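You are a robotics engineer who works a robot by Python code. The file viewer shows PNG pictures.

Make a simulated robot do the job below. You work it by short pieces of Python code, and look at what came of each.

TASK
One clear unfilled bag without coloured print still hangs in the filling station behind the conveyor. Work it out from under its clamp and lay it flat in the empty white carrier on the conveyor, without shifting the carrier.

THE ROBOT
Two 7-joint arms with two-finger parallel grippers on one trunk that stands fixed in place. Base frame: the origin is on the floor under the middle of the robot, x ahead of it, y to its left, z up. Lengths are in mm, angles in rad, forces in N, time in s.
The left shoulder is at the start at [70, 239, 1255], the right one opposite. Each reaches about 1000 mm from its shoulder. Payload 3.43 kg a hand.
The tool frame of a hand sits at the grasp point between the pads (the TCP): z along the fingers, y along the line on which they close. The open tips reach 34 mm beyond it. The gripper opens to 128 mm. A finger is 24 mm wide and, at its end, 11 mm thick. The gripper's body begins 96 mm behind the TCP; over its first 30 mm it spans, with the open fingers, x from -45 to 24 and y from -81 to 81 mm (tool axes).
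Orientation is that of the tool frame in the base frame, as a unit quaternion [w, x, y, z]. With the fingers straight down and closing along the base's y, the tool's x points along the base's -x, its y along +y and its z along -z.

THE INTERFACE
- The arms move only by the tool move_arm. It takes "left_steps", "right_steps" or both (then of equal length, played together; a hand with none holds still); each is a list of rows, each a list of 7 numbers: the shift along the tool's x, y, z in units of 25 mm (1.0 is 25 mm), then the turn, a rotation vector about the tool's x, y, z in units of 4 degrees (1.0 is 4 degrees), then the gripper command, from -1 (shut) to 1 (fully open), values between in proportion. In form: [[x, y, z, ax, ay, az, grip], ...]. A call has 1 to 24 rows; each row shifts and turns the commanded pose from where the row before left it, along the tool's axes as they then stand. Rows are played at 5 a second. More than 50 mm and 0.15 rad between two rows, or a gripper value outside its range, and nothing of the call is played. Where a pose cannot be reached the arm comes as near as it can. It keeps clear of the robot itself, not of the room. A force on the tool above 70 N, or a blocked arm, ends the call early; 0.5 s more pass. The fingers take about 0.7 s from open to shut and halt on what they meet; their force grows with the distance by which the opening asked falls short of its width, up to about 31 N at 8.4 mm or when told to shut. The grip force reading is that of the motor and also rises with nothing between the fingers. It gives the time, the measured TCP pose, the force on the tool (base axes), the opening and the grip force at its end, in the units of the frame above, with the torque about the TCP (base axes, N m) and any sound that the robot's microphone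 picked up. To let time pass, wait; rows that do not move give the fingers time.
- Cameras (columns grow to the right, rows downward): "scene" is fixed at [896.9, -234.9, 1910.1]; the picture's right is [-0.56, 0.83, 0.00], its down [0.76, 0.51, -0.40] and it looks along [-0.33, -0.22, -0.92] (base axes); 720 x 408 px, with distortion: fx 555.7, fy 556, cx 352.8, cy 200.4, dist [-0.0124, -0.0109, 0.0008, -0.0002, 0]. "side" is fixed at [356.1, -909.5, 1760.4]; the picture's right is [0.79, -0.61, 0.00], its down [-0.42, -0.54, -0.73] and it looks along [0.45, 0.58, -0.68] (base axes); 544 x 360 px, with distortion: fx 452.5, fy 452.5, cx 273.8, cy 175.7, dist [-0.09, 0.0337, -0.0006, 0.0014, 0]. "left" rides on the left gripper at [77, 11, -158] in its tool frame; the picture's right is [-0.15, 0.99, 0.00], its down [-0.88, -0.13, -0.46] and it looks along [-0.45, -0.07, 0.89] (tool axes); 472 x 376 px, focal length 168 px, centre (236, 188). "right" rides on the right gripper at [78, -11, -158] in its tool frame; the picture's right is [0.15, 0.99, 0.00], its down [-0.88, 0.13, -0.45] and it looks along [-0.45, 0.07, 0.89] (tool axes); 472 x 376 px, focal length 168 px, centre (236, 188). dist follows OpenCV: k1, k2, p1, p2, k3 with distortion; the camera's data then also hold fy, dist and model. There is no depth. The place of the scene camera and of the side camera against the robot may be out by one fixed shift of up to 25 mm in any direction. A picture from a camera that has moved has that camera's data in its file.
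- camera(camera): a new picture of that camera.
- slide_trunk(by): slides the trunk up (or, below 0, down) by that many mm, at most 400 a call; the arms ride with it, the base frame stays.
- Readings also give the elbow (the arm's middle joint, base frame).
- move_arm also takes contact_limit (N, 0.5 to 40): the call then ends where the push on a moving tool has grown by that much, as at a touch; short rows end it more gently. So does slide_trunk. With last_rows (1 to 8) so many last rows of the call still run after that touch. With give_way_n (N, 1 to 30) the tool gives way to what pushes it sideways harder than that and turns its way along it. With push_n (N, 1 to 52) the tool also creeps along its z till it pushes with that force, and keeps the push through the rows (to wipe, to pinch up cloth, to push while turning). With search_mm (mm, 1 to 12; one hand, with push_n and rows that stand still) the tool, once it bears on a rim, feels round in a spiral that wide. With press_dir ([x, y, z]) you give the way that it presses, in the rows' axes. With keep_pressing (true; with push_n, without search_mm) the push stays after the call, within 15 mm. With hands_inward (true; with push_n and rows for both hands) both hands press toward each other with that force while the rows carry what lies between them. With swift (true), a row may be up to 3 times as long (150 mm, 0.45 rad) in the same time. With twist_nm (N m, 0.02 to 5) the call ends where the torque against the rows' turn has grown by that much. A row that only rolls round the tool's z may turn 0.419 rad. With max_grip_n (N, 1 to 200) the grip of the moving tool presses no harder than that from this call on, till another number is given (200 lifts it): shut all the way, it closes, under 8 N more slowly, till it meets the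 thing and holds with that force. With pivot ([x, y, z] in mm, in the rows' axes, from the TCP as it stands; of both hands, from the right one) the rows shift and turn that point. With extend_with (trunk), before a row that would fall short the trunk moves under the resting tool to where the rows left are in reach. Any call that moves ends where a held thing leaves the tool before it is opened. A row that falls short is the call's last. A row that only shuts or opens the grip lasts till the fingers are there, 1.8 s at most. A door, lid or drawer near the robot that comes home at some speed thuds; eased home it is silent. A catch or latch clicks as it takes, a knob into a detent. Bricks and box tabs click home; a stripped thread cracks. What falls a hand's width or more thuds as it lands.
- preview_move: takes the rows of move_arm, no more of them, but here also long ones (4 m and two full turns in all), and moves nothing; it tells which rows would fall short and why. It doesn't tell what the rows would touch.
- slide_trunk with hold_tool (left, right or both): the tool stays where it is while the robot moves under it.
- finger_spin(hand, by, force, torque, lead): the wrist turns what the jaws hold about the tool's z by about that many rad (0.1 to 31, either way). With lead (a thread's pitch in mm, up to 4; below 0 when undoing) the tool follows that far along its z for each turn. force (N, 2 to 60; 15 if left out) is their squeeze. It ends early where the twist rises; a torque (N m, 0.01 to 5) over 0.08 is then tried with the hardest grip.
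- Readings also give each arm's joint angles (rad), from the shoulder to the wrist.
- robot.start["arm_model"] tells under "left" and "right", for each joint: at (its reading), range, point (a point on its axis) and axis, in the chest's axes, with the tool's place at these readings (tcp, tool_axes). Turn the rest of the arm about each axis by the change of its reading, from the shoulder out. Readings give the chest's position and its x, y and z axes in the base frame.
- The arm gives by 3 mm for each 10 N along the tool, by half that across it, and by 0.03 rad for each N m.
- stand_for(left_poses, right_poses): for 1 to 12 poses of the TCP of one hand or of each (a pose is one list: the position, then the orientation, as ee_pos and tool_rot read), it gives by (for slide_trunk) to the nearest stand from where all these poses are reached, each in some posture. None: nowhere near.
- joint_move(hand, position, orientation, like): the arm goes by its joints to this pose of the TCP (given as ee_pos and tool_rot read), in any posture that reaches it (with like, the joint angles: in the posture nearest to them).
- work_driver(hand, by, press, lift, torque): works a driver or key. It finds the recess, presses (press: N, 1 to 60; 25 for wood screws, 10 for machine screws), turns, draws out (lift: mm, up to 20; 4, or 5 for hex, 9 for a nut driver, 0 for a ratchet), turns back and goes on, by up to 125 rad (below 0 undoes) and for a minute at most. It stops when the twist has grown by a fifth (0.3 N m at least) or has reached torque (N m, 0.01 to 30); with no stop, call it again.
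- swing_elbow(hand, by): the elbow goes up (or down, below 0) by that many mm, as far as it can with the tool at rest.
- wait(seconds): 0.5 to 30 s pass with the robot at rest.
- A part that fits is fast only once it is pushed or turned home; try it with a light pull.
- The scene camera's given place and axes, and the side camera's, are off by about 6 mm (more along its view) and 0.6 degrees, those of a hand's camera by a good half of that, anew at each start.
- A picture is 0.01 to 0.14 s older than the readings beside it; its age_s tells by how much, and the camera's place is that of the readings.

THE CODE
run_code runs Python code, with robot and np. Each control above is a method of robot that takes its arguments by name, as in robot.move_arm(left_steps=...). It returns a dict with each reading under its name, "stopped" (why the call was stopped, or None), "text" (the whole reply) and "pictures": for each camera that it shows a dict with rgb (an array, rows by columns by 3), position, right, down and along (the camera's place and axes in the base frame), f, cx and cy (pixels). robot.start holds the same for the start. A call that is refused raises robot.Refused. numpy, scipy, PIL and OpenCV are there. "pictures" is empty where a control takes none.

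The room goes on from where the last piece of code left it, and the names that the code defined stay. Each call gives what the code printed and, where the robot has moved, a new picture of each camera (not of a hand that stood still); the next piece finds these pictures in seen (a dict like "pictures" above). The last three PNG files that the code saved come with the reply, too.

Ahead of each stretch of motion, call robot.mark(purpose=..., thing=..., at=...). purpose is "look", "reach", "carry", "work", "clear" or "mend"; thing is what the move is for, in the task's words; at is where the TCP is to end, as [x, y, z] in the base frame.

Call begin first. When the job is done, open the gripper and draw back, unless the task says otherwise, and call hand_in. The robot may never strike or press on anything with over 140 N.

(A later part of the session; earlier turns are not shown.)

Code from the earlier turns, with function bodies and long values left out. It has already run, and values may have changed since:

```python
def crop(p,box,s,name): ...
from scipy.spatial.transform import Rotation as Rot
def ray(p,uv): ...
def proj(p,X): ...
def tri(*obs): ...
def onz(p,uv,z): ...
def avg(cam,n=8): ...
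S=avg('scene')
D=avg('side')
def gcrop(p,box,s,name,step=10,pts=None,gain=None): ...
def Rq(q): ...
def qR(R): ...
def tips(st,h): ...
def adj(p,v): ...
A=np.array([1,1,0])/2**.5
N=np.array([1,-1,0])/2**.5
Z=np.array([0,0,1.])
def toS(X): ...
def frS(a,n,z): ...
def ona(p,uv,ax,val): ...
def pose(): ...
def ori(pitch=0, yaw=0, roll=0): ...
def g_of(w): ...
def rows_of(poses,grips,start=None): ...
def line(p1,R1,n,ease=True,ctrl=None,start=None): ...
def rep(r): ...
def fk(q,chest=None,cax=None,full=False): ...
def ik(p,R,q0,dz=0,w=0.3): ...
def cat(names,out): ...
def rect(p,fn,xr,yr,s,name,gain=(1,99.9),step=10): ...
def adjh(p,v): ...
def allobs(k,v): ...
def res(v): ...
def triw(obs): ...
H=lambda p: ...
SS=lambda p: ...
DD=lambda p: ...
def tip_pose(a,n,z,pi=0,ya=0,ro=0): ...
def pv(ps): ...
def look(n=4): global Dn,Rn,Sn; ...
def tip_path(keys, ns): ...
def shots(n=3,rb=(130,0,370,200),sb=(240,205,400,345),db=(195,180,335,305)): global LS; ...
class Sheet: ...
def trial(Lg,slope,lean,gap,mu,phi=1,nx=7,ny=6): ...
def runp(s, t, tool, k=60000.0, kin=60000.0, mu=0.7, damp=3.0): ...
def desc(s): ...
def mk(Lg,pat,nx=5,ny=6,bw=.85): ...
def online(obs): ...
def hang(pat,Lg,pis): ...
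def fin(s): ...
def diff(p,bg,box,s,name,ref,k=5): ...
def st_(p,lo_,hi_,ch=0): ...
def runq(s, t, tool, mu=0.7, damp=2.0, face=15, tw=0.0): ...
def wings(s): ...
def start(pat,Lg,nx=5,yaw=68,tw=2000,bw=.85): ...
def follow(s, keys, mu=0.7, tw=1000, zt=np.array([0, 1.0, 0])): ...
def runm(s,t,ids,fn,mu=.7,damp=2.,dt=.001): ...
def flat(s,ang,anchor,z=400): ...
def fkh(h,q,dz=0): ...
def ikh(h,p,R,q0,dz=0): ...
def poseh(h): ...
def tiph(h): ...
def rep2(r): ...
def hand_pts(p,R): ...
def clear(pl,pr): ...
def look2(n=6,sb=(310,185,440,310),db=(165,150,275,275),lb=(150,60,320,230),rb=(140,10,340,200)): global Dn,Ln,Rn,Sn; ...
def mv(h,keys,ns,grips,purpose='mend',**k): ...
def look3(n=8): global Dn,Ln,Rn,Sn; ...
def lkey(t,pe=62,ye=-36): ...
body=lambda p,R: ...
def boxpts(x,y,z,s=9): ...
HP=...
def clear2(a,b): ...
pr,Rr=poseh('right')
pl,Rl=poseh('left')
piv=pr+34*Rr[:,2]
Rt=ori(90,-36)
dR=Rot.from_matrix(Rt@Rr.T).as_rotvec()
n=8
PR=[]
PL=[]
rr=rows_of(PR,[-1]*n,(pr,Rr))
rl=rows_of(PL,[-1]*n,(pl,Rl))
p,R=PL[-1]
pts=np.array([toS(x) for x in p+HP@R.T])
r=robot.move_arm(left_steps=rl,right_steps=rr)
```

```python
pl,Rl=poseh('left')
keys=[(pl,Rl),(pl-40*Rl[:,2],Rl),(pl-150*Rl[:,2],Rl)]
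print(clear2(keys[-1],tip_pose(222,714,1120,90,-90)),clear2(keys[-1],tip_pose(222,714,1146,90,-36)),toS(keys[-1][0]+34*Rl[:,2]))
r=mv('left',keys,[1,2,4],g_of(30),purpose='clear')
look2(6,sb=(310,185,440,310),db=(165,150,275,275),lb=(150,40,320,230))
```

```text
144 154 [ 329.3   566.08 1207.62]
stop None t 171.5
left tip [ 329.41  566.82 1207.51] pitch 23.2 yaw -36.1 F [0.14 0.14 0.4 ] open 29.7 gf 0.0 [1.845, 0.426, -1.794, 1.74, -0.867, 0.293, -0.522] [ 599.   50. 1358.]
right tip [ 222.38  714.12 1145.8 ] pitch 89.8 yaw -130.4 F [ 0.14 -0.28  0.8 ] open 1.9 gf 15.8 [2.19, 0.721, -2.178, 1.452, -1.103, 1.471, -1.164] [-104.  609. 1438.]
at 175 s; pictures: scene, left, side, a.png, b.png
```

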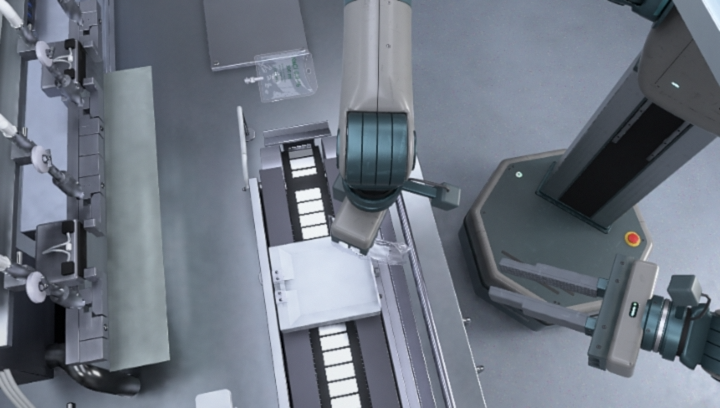

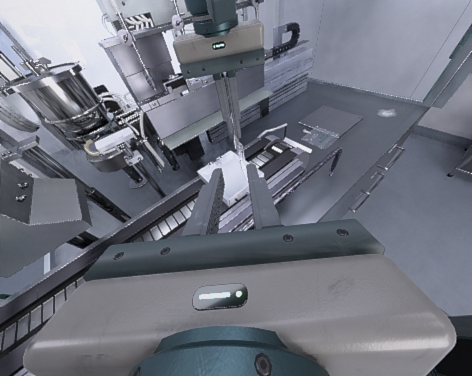

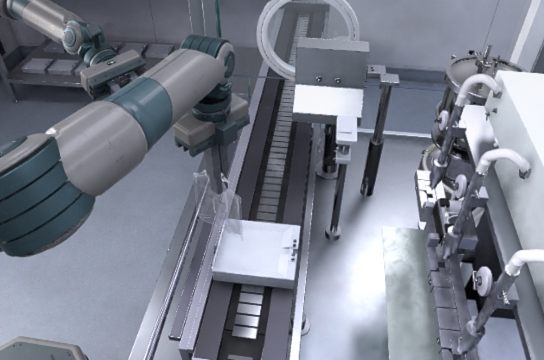

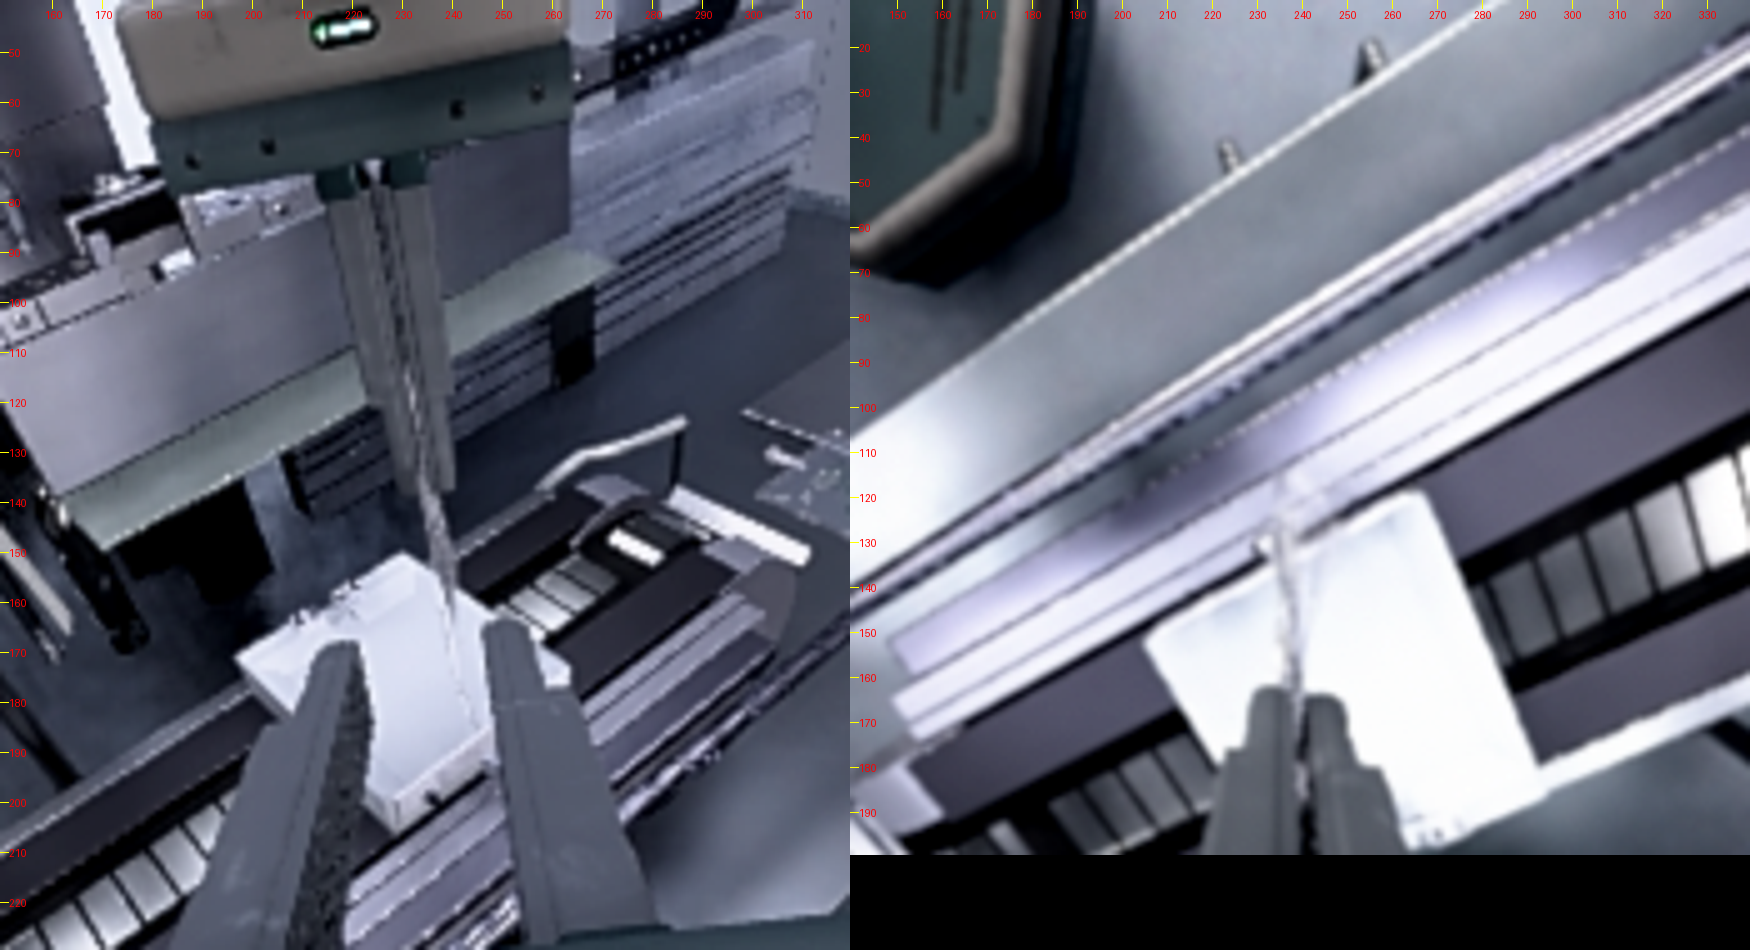

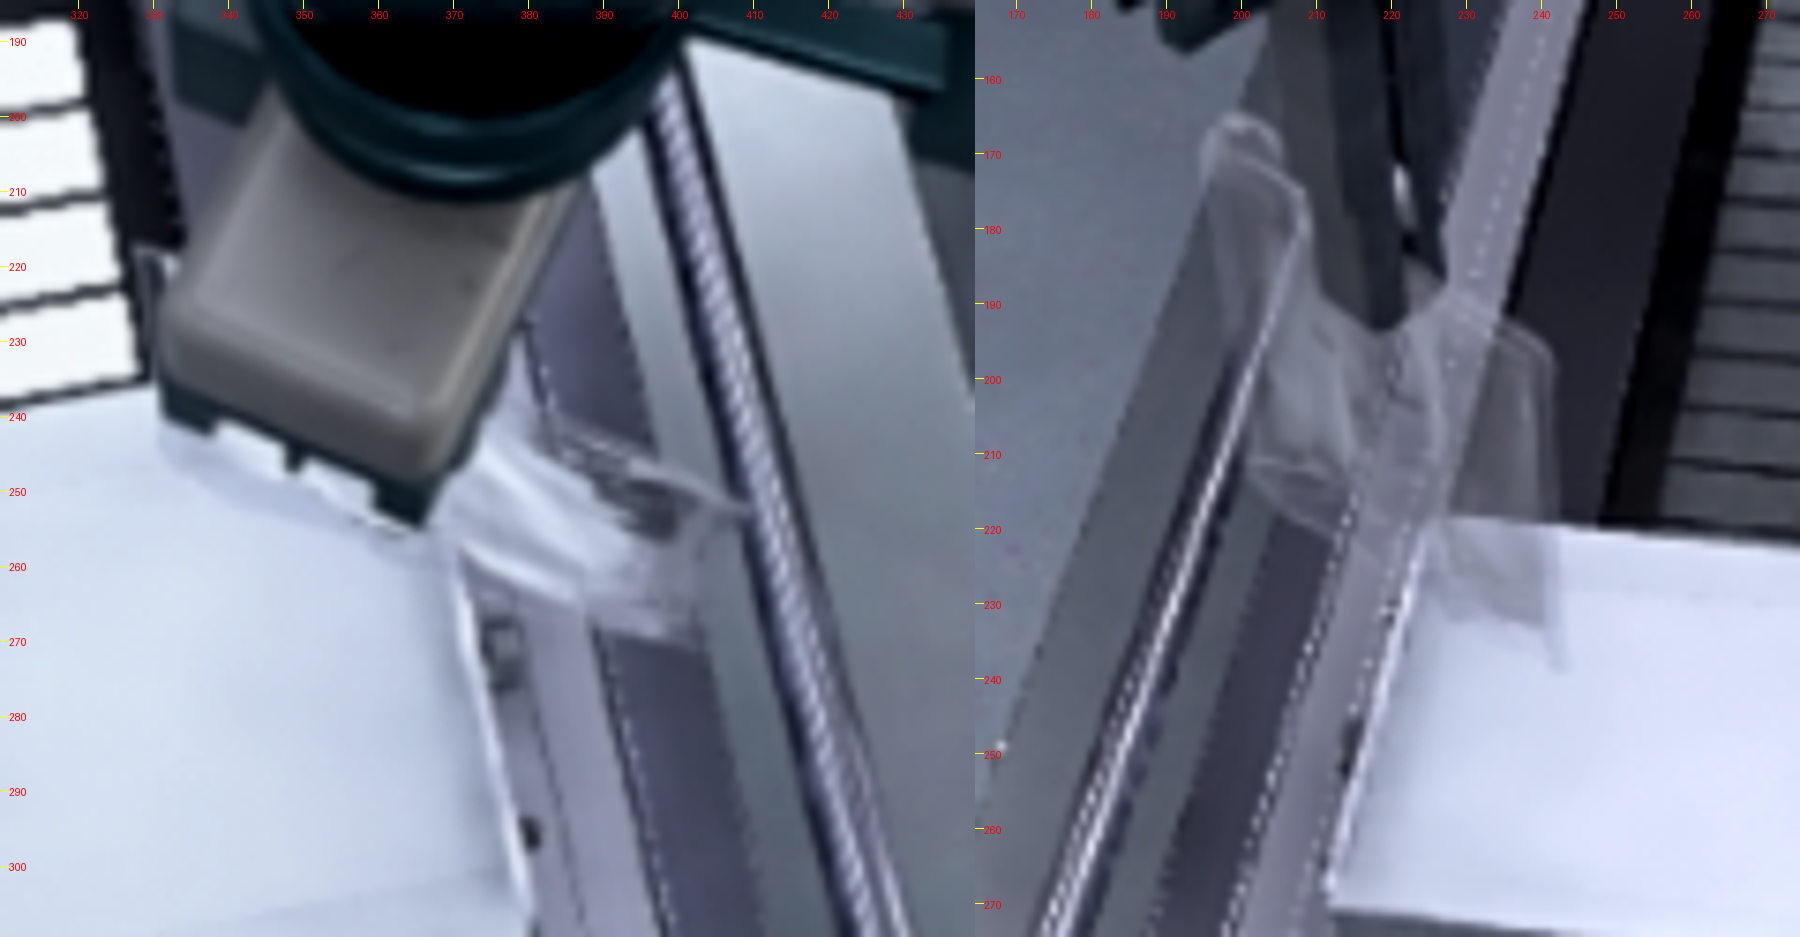

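```python
pr,Rr=poseh('right');tip=pr+34*Rr[:,2]
Dn=avg('side',16);Sn=avg('scene',16)
fn=lambda x,y:tip+x*Rr[:,0]+y*Rr[:,2]
rect(DD(Dn),fn,(100,-100),(-60,150),4,'c1.png');rect(SS(Sn),fn,(100,-100),(-60,150),4,'c2.png');cat(['c1.png','c2.png'],'a.png')
diff(Dn,D,(165,150,275,275),7,'c1.png',(300,250,350,300),k=4);diff(Sn,S,(310,185,440,310),7,'c2.png',(190,250,240,300),k=4);cat(['c1.png','c2.png'],'b.png')
for uv in [(195,169),(200,165),(200.5,216),(242.5,238.5),(241.5,197)]:
    o,r_=ray(DD(Dn),uv);X=o+r_*((tip-o)@Rr[:,1])/(r_@Rr[:,1]);print(uv,(Rr.T@(X-tip)).round(1),toS(X).round())
X,e=triw([(DD(Dn),(200.5,216)),(SS(Sn),(403,271))]);print(Rr.T@(X-tip),e)
```

```text
(195, 169) [68.7 -0.  -6.3] [ 263.  658. 1152.]
(200, 165) [ 49.9  -0.  -28. ] [ 252.  674. 1174.]
(200.5, 216) [ 75.   -0.  135.1] [ 266.  653. 1011.]
(242.5, 238.5) [-59.4   0.  100.4] [ 187.  762. 1045.]
(241.5, 197) [-64.2   0.  -19.8] [ 185.  766. 1166.]
[ 62.51 -10.19 117.39] [array([-0.7, -0.1]), array([-0.5,  0.2])]
at 184 s; pictures: a.png, b.png
```

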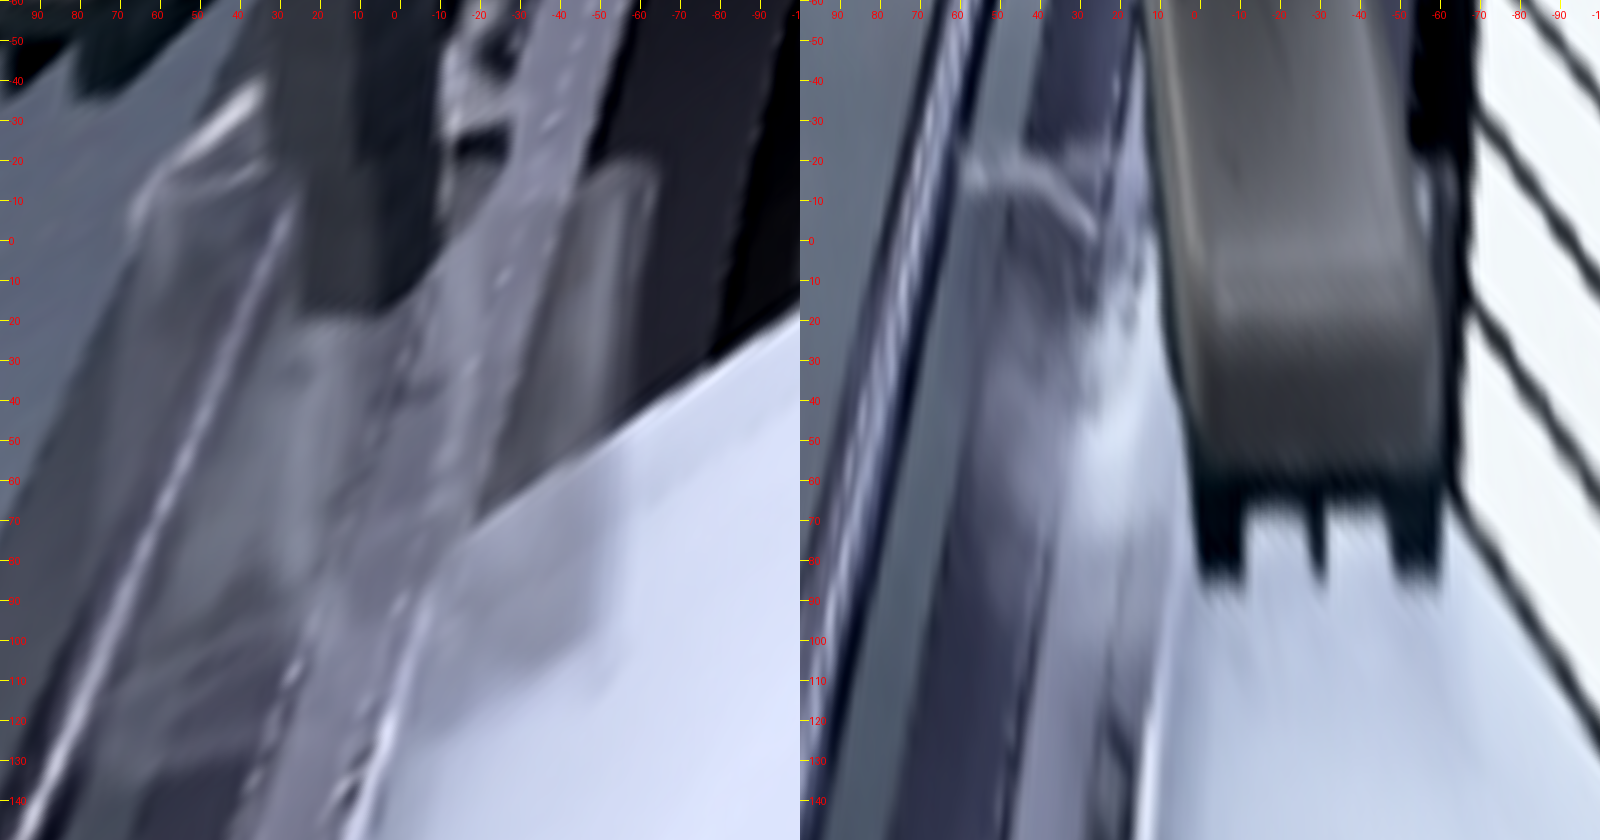

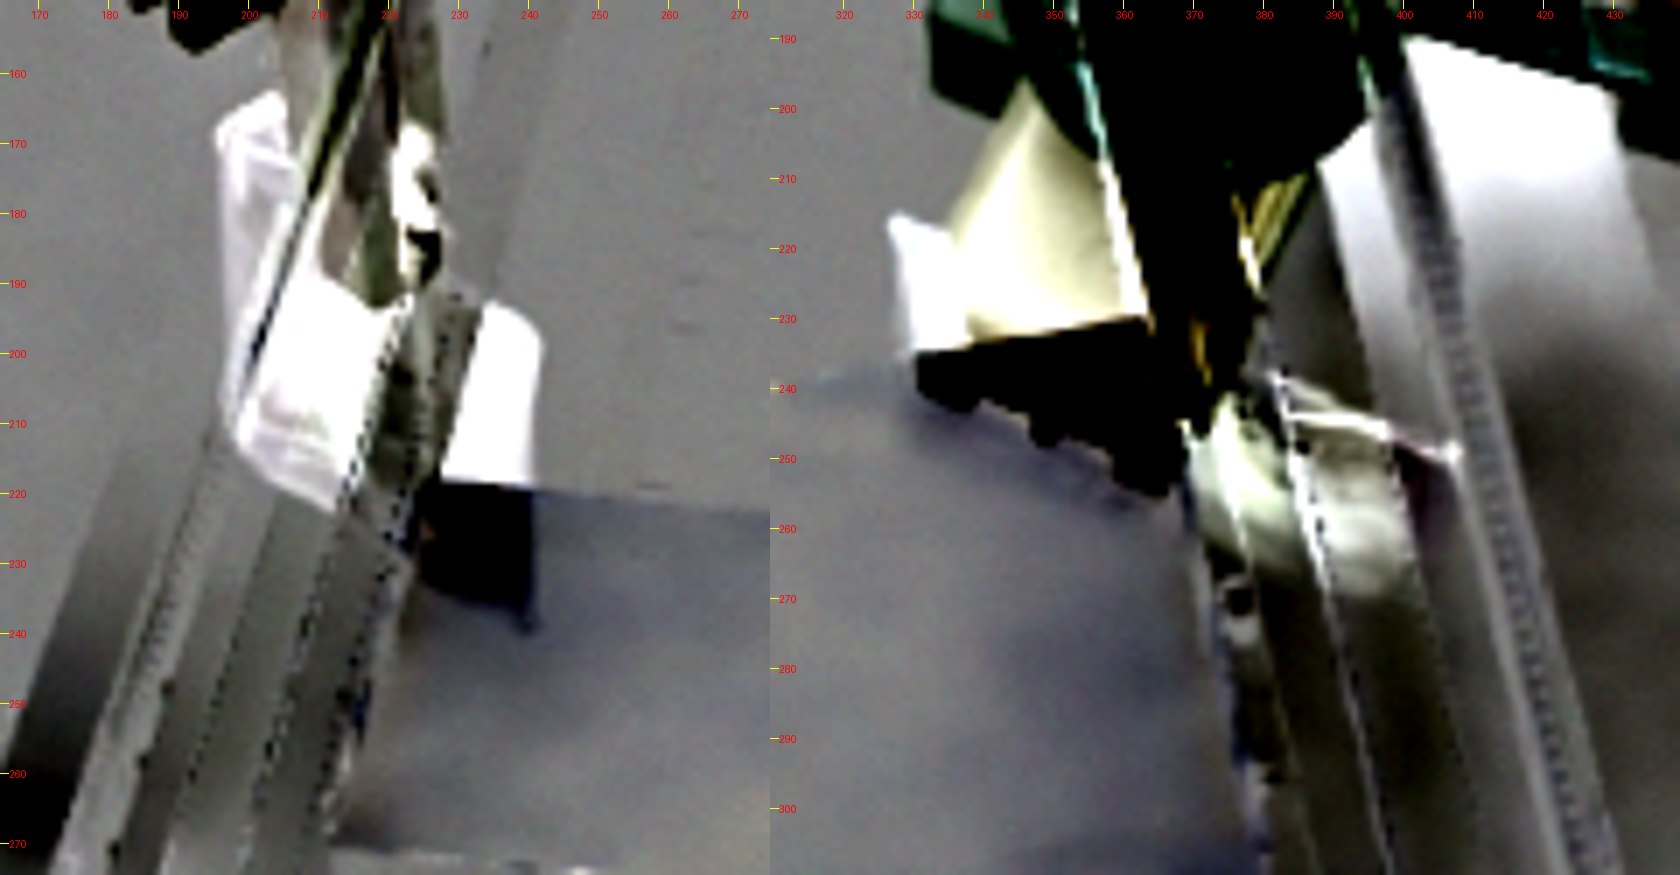

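```python
fr=[robot.camera(camera='side')['pictures']['side'] for i in range(8)]
ims=[]
for i,p in enumerate(fr):
    gcrop(p,(185,155,255,250),6,f'c{i}.png',gain=(1,100))
cat([f'c{i}.png' for i in range(4)],'a.png');cat([f'c{i}.png' for i in range(4,8)],'b.png')
```

```text
at 189 s; pictures: a.png, b.png
```

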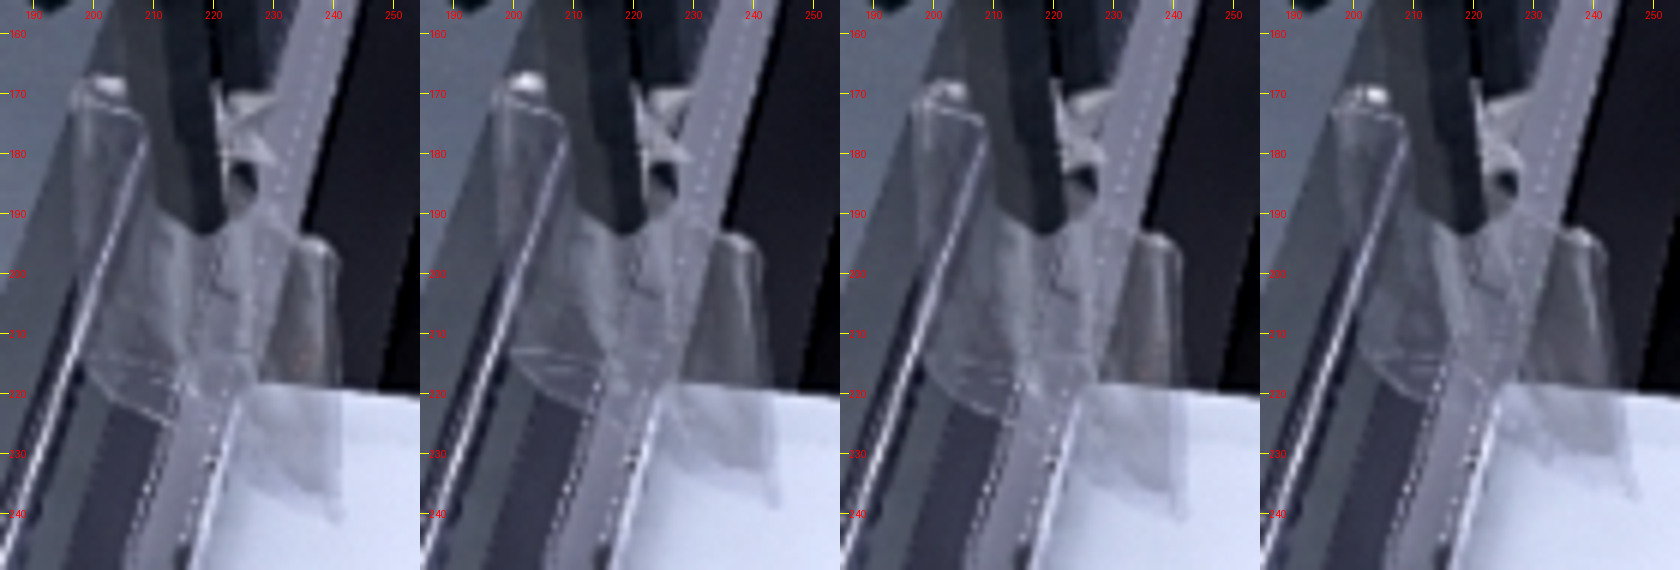

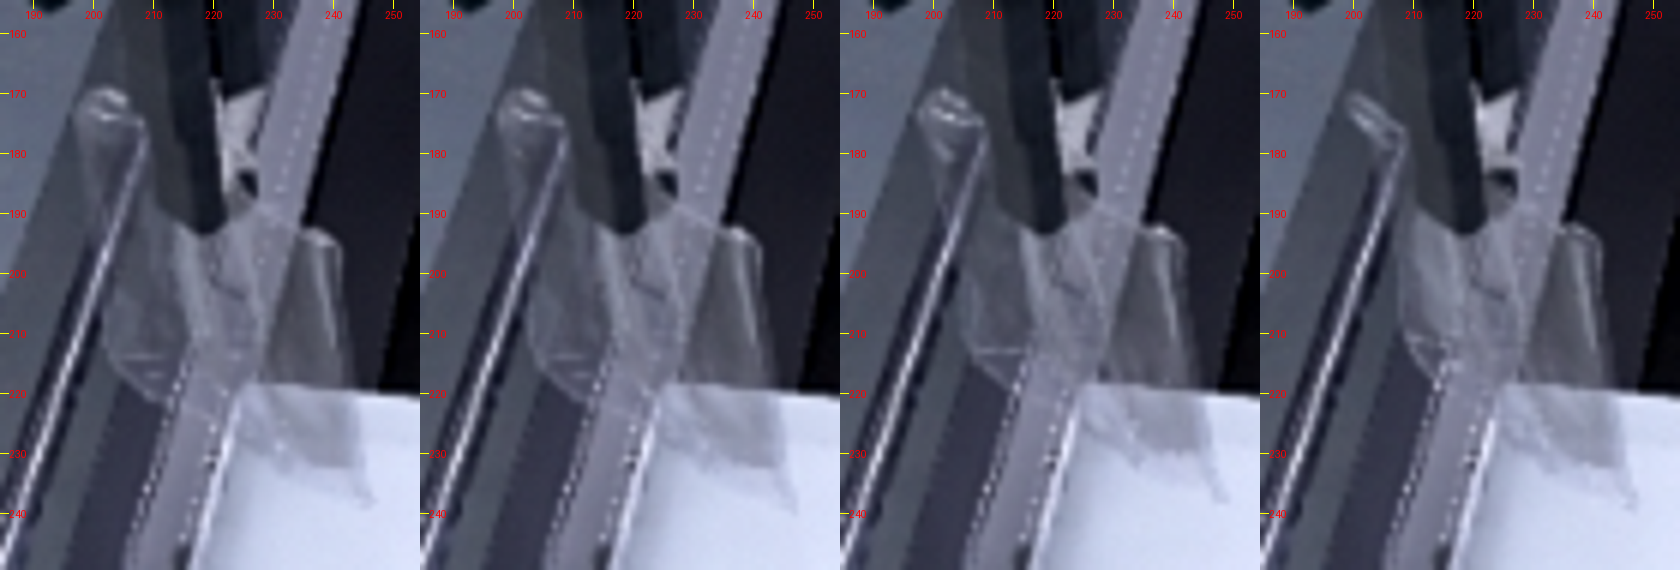

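```python
ps=line(*tip_pose(222,718,1118,90,-90),10,start=poseh('right'))
rows=rows_of(ps,[-1]*10,poseh('right'))
robot.mark(purpose="carry",thing="clear unfilled bag",at=[float(x) for x in ps[-1][0]])
r=robot.move_arm(right_steps=rows,max_grip_n=5);rep2(r)
fr=[robot.camera(camera='side')['pictures']['side'] for i in range(2)]
Rn=avg('right',1);Ln=avg('left',2);Sn=avg('scene',2);fr+=[robot.camera(camera='side')['pictures']['side'] for i in range(1)]
for i,p in enumerate(fr):
    gcrop(p,(185,165,265,285),7,f'c{i}.png',gain=(1,100))
cat([f'c{i}.png' for i in range(3)],'a.png')
gcrop(Ln,(180,100,300,230),6,'c1.png',gain=(3,100));gcrop(Rn,(180,90,300,220),6,'c2.png',gain=(3,100));cat(['c1.png','c2.png'],'b.png')
gcrop(Sn,(310,190,440,320),7,'c.png',gain=(3,100))
```

```text
stop None t 192.6
left tip [ 329.57  567.14 1207.45] pitch 23.1 yaw -36.0 F [ 0.42 -0.42  0.7 ] open 29.7 gf 0.0 [1.847, 0.426, -1.792, 1.74, -0.864, 0.293, -0.525] [ 601.   50. 1357.]
right tip [ 221.76  718.04 1118.2 ] pitch 89.9 yaw -112.6 F [ 0.21 -0.78  0.  ] open 1.8 gf 15.2 [2.14, 0.738, -2.159, 1.466, -1.141, 1.447, -0.202] [-101.  613. 1418.]
at 194 s; pictures: scene, right, side, a.png, b.png, c.png
```

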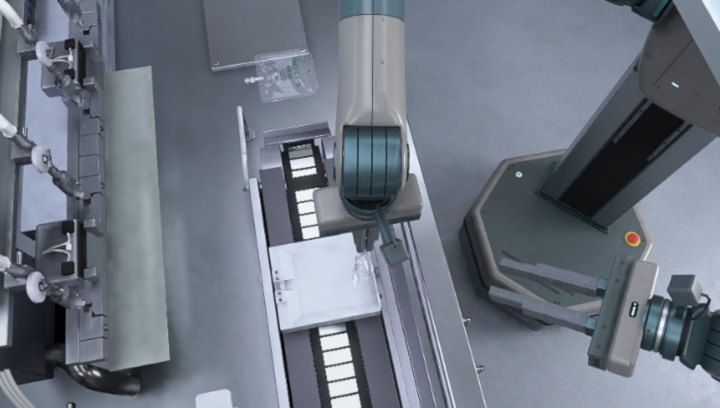

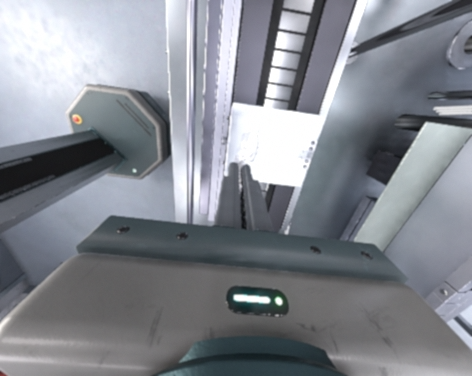

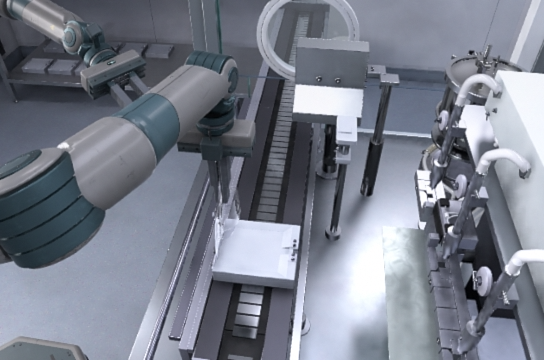

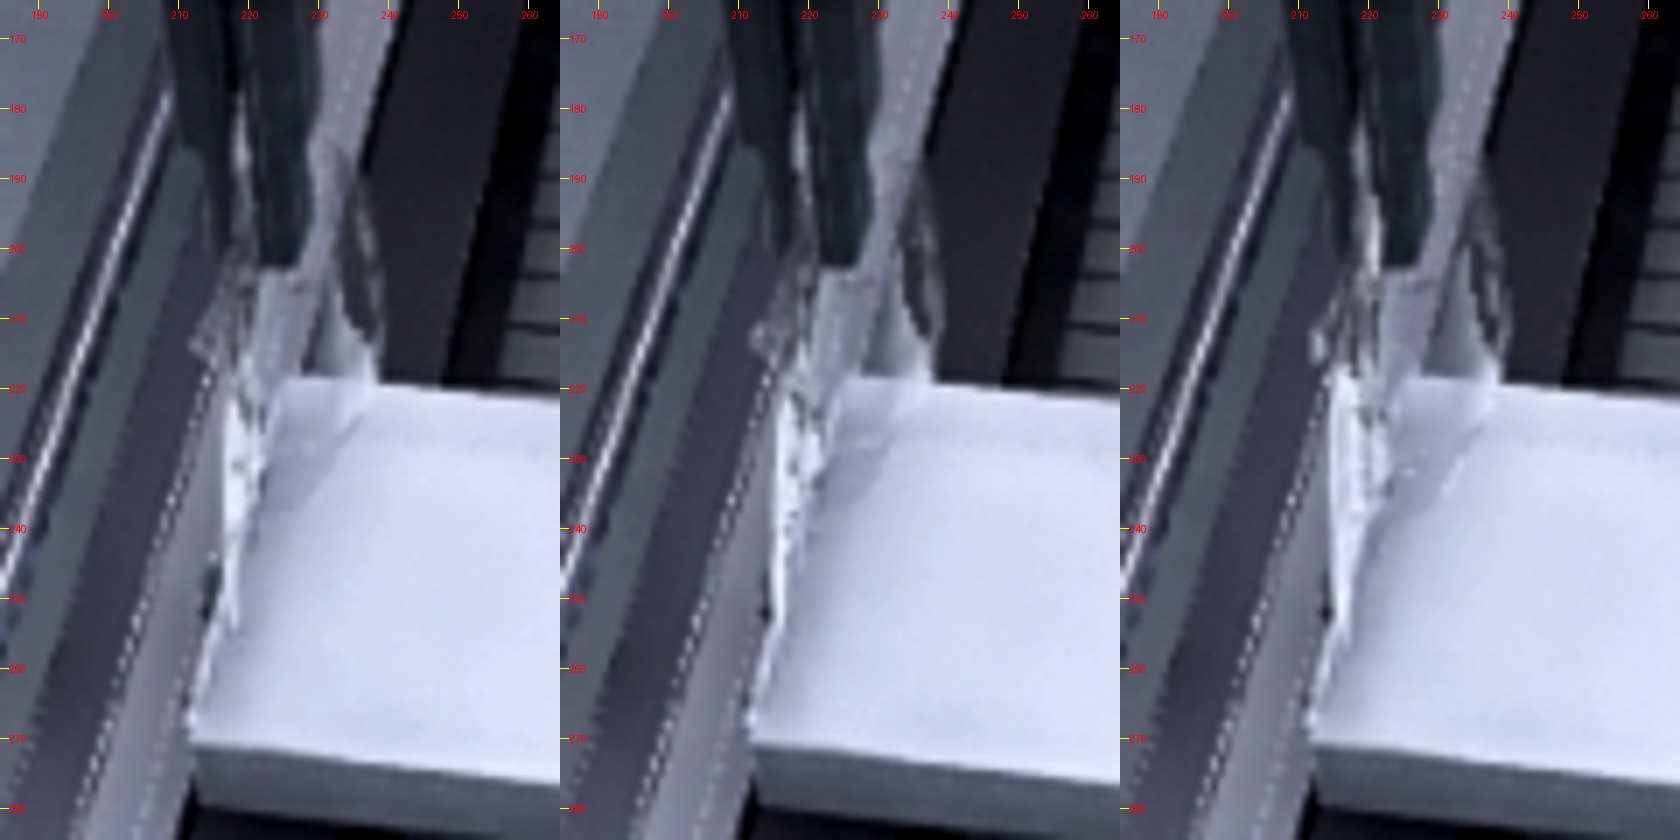

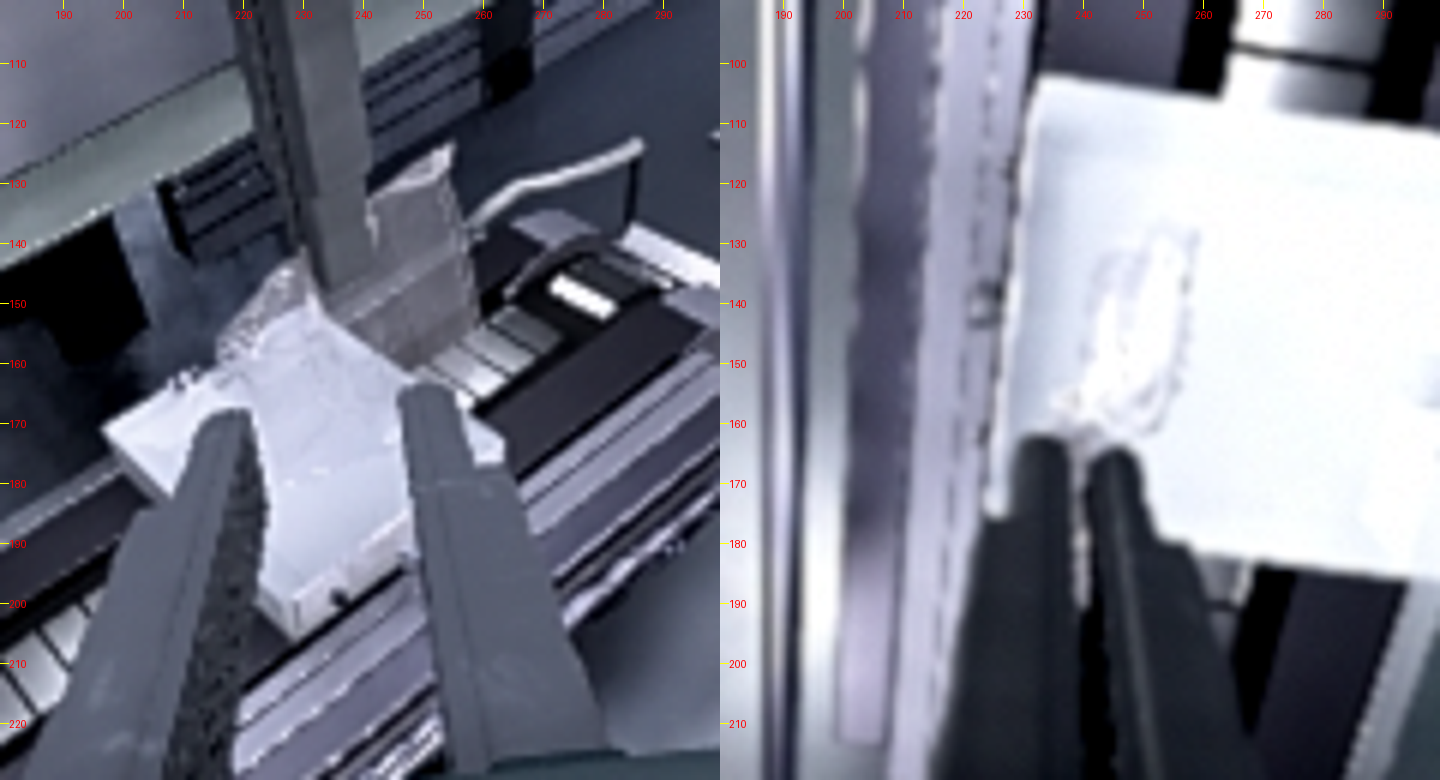

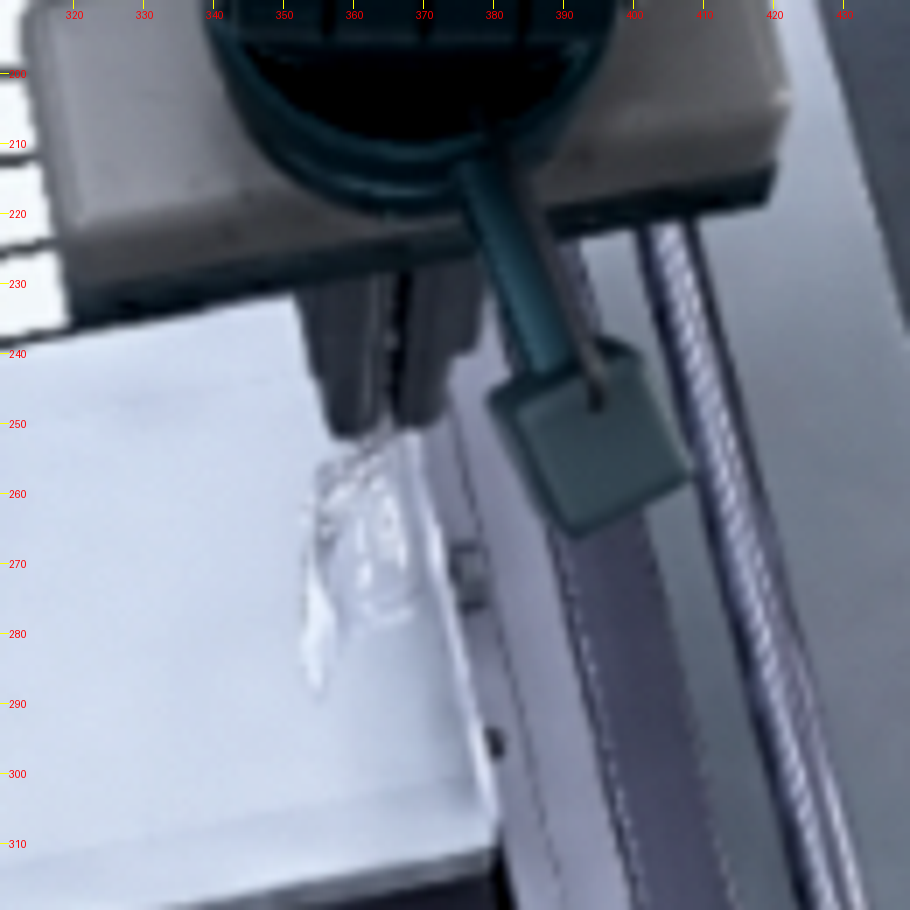

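```python
Do,So,Lo,Ro=fr[1],Sn,Ln,Rn
for nm,obs in dict(bp=[(DD(Do),(236,224)),(SS(So),(355,288)),(H(Ro),(257,128))],tm=[(DD(Do),(212,213)),(Lo,(254.5,123.5))],tp=[(DD(Do),(233,186)),(SS(So),(355,257))],tp2=[(DD(Do),(229,188)),(SS(So),(364,279))]).items():
    X,e=triw(obs);print(nm,toS(X).round(),e,proj(Lo,X).round())
Dn=avg('side',1);Rn=avg('right',1);Ln=avg('left',1);Sn=avg('scene',1)
gcrop(Dn,(185,165,265,285),7.5,'c1.png',gain=(1,100));gcrop(Sn,(320,220,410,320),9,'c2.png',gain=(30,100));cat(['c1.png','c2.png'],'a.png')
gcrop(Ln,(190,110,280,220),9,'c1.png',gain=(3,100));gcrop(Rn,(210,100,290,190),10,'c2.png',gain=(40,100));cat(['c1.png','c2.png'],'b.png')
```

```text
bp [ 260.  740. 1009.] [array([ 3.1, -1.3]), array([-1.3,  1.4]), array([-4.8,  2.1])] [[226. 179.]]
tm [ 161.  716. 1142.] [array([ 0.3, -0.2]), array([0.5, 0.2])] [[255. 124.]]
tp [ 244.  737. 1133.] [array([-0.2,  0. ]), array([-0.2,  0.1])] [[223. 140.]]
tp2 [ 270.  726. 1101.] [array([1.8, 0.2]), array([ 1.2, -0.5])] [[219. 159.]]
at 198 s; pictures: a.png, b.png
```

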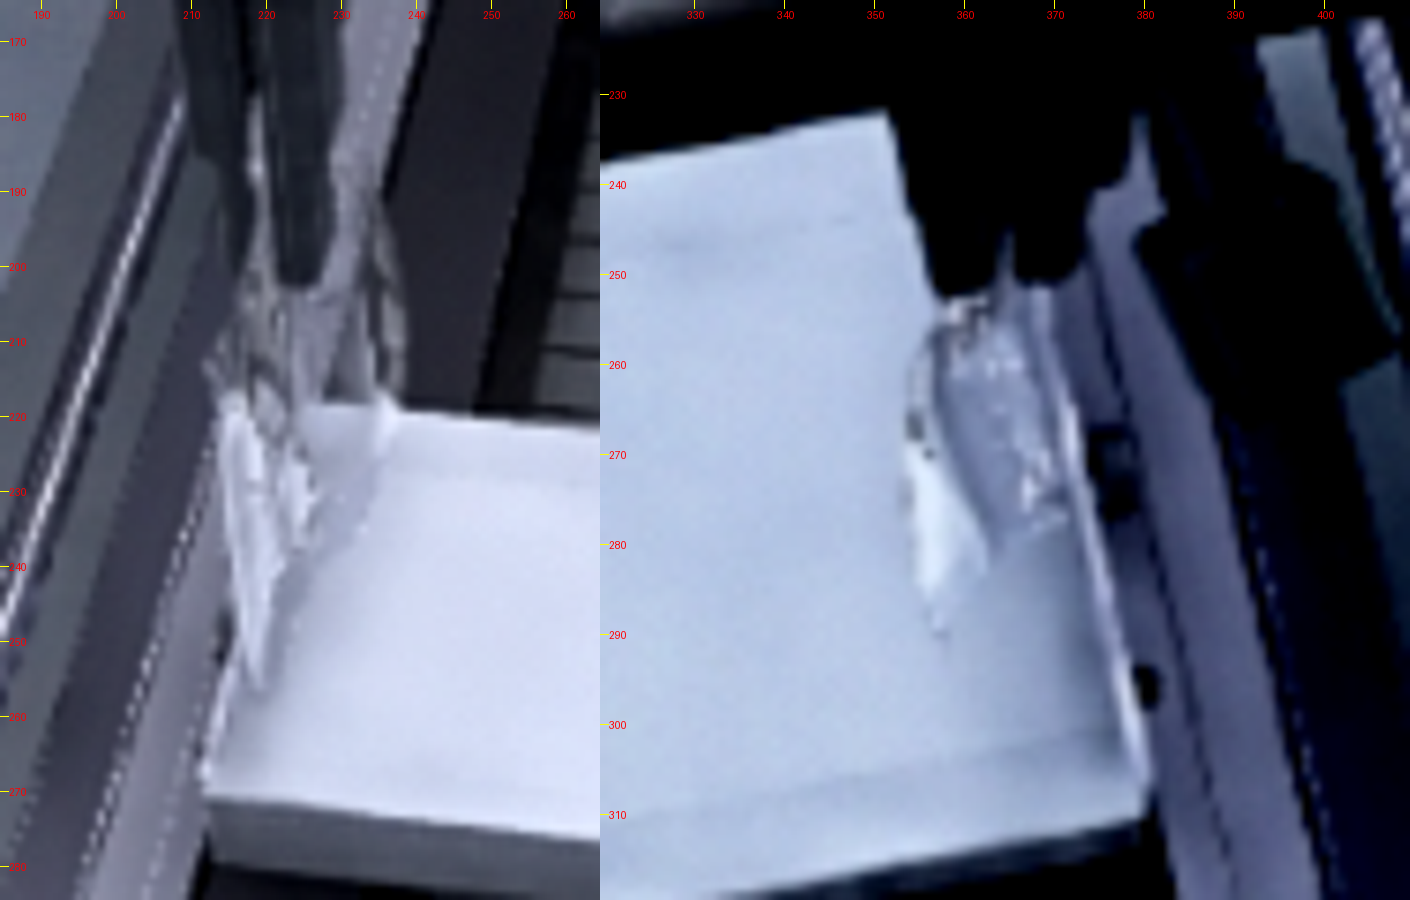

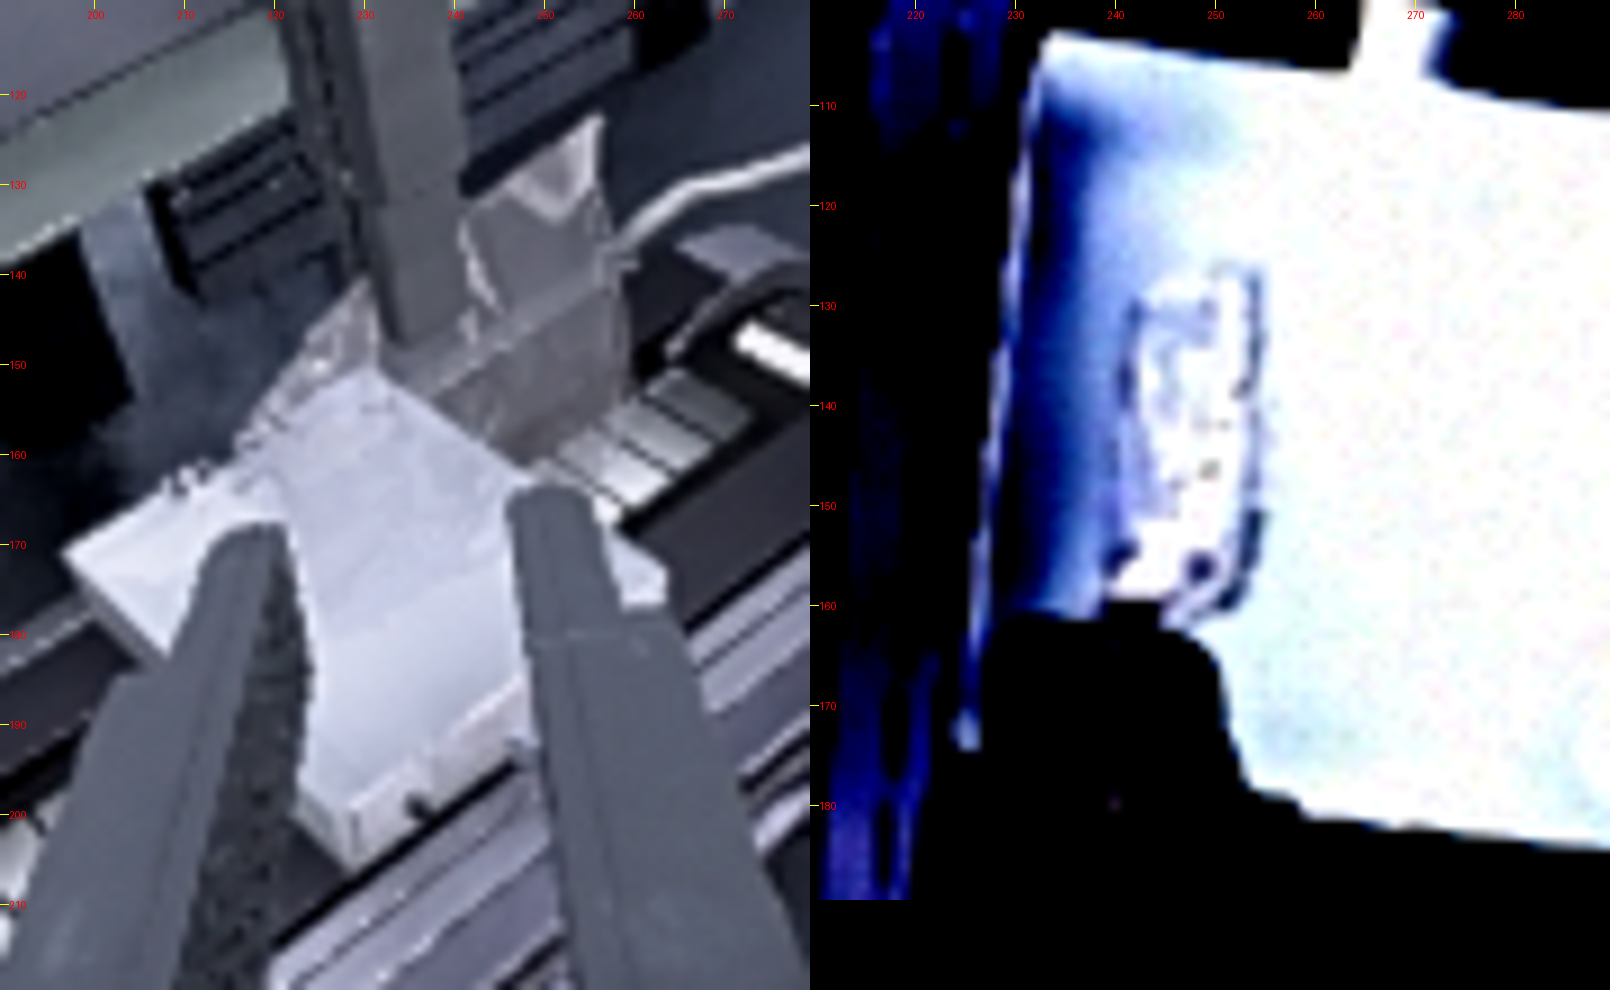

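```python
def key(a,n,z,yaw=-90,tilt=0,lean=0):
    # tilt: fingertips toward +a ; lean: hand's top toward +n
    R=ori(90,yaw)
    R=Rot.from_rotvec(np.cross(-Z,A)*np.radians(tilt)).as_matrix()@R
    R=Rot.from_rotvec(np.cross(Z,N)*np.radians(lean)).as_matrix()@R
    return frS(a,n,z)-34*R[:,2],R
keys=[key(221,706,1095,-87,4),key(221,724,1082,-88,4,2),key(221,754,1058,-90,3,6),key(221,784,1028,-92,2,10)]
r=mv('right',keys,[3,2,4,4],-1,purpose='carry')
def look4(n=1,sb=(255,215,395,340),db=(195,185,315,295)):
    global Dn,Rn,Ln,Sn
    Dn=avg('side',n);Rn=avg('right',n);Ln=avg('left',n);Sn=avg('scene',n)
    gcrop(Dn,db,7.5,'c1.png',gain=(10,100));gcrop(Sn,sb,6.6,'c2.png',gain=(30,100));cat(['c1.png','c2.png'],'a.png')
    gcrop(Ln,(180,125,280,220),8.5,'c1.png',gain=(20,100));gcrop(Rn,(160,90,310,220),6.3,'c2.png',gain=(40,100));cat(['c1.png','c2.png'],'b.png')
look4(2)
```

```text
stop None t 205.6
left tip [ 329.43  567.28 1207.35] pitch 23.1 yaw -36.0 F [-0.21 -0.07  0.8 ] open 29.7 gf 0.0 [1.847, 0.426, -1.794, 1.742, -0.866, 0.291, -0.524] [ 599.   51. 1359.]
right tip [ 221.02  786.5  1027.74] pitch 79.8 yaw 168.0 F [-0.35  0.64 -0.3 ] open 1.8 gf 15.7 [1.887, 0.707, -2.124, 1.077, -1.023, 1.447, -0.503] [ -69.  634. 1346.]
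at 207 s; pictures: scene, right, side, a.png, b.png
```

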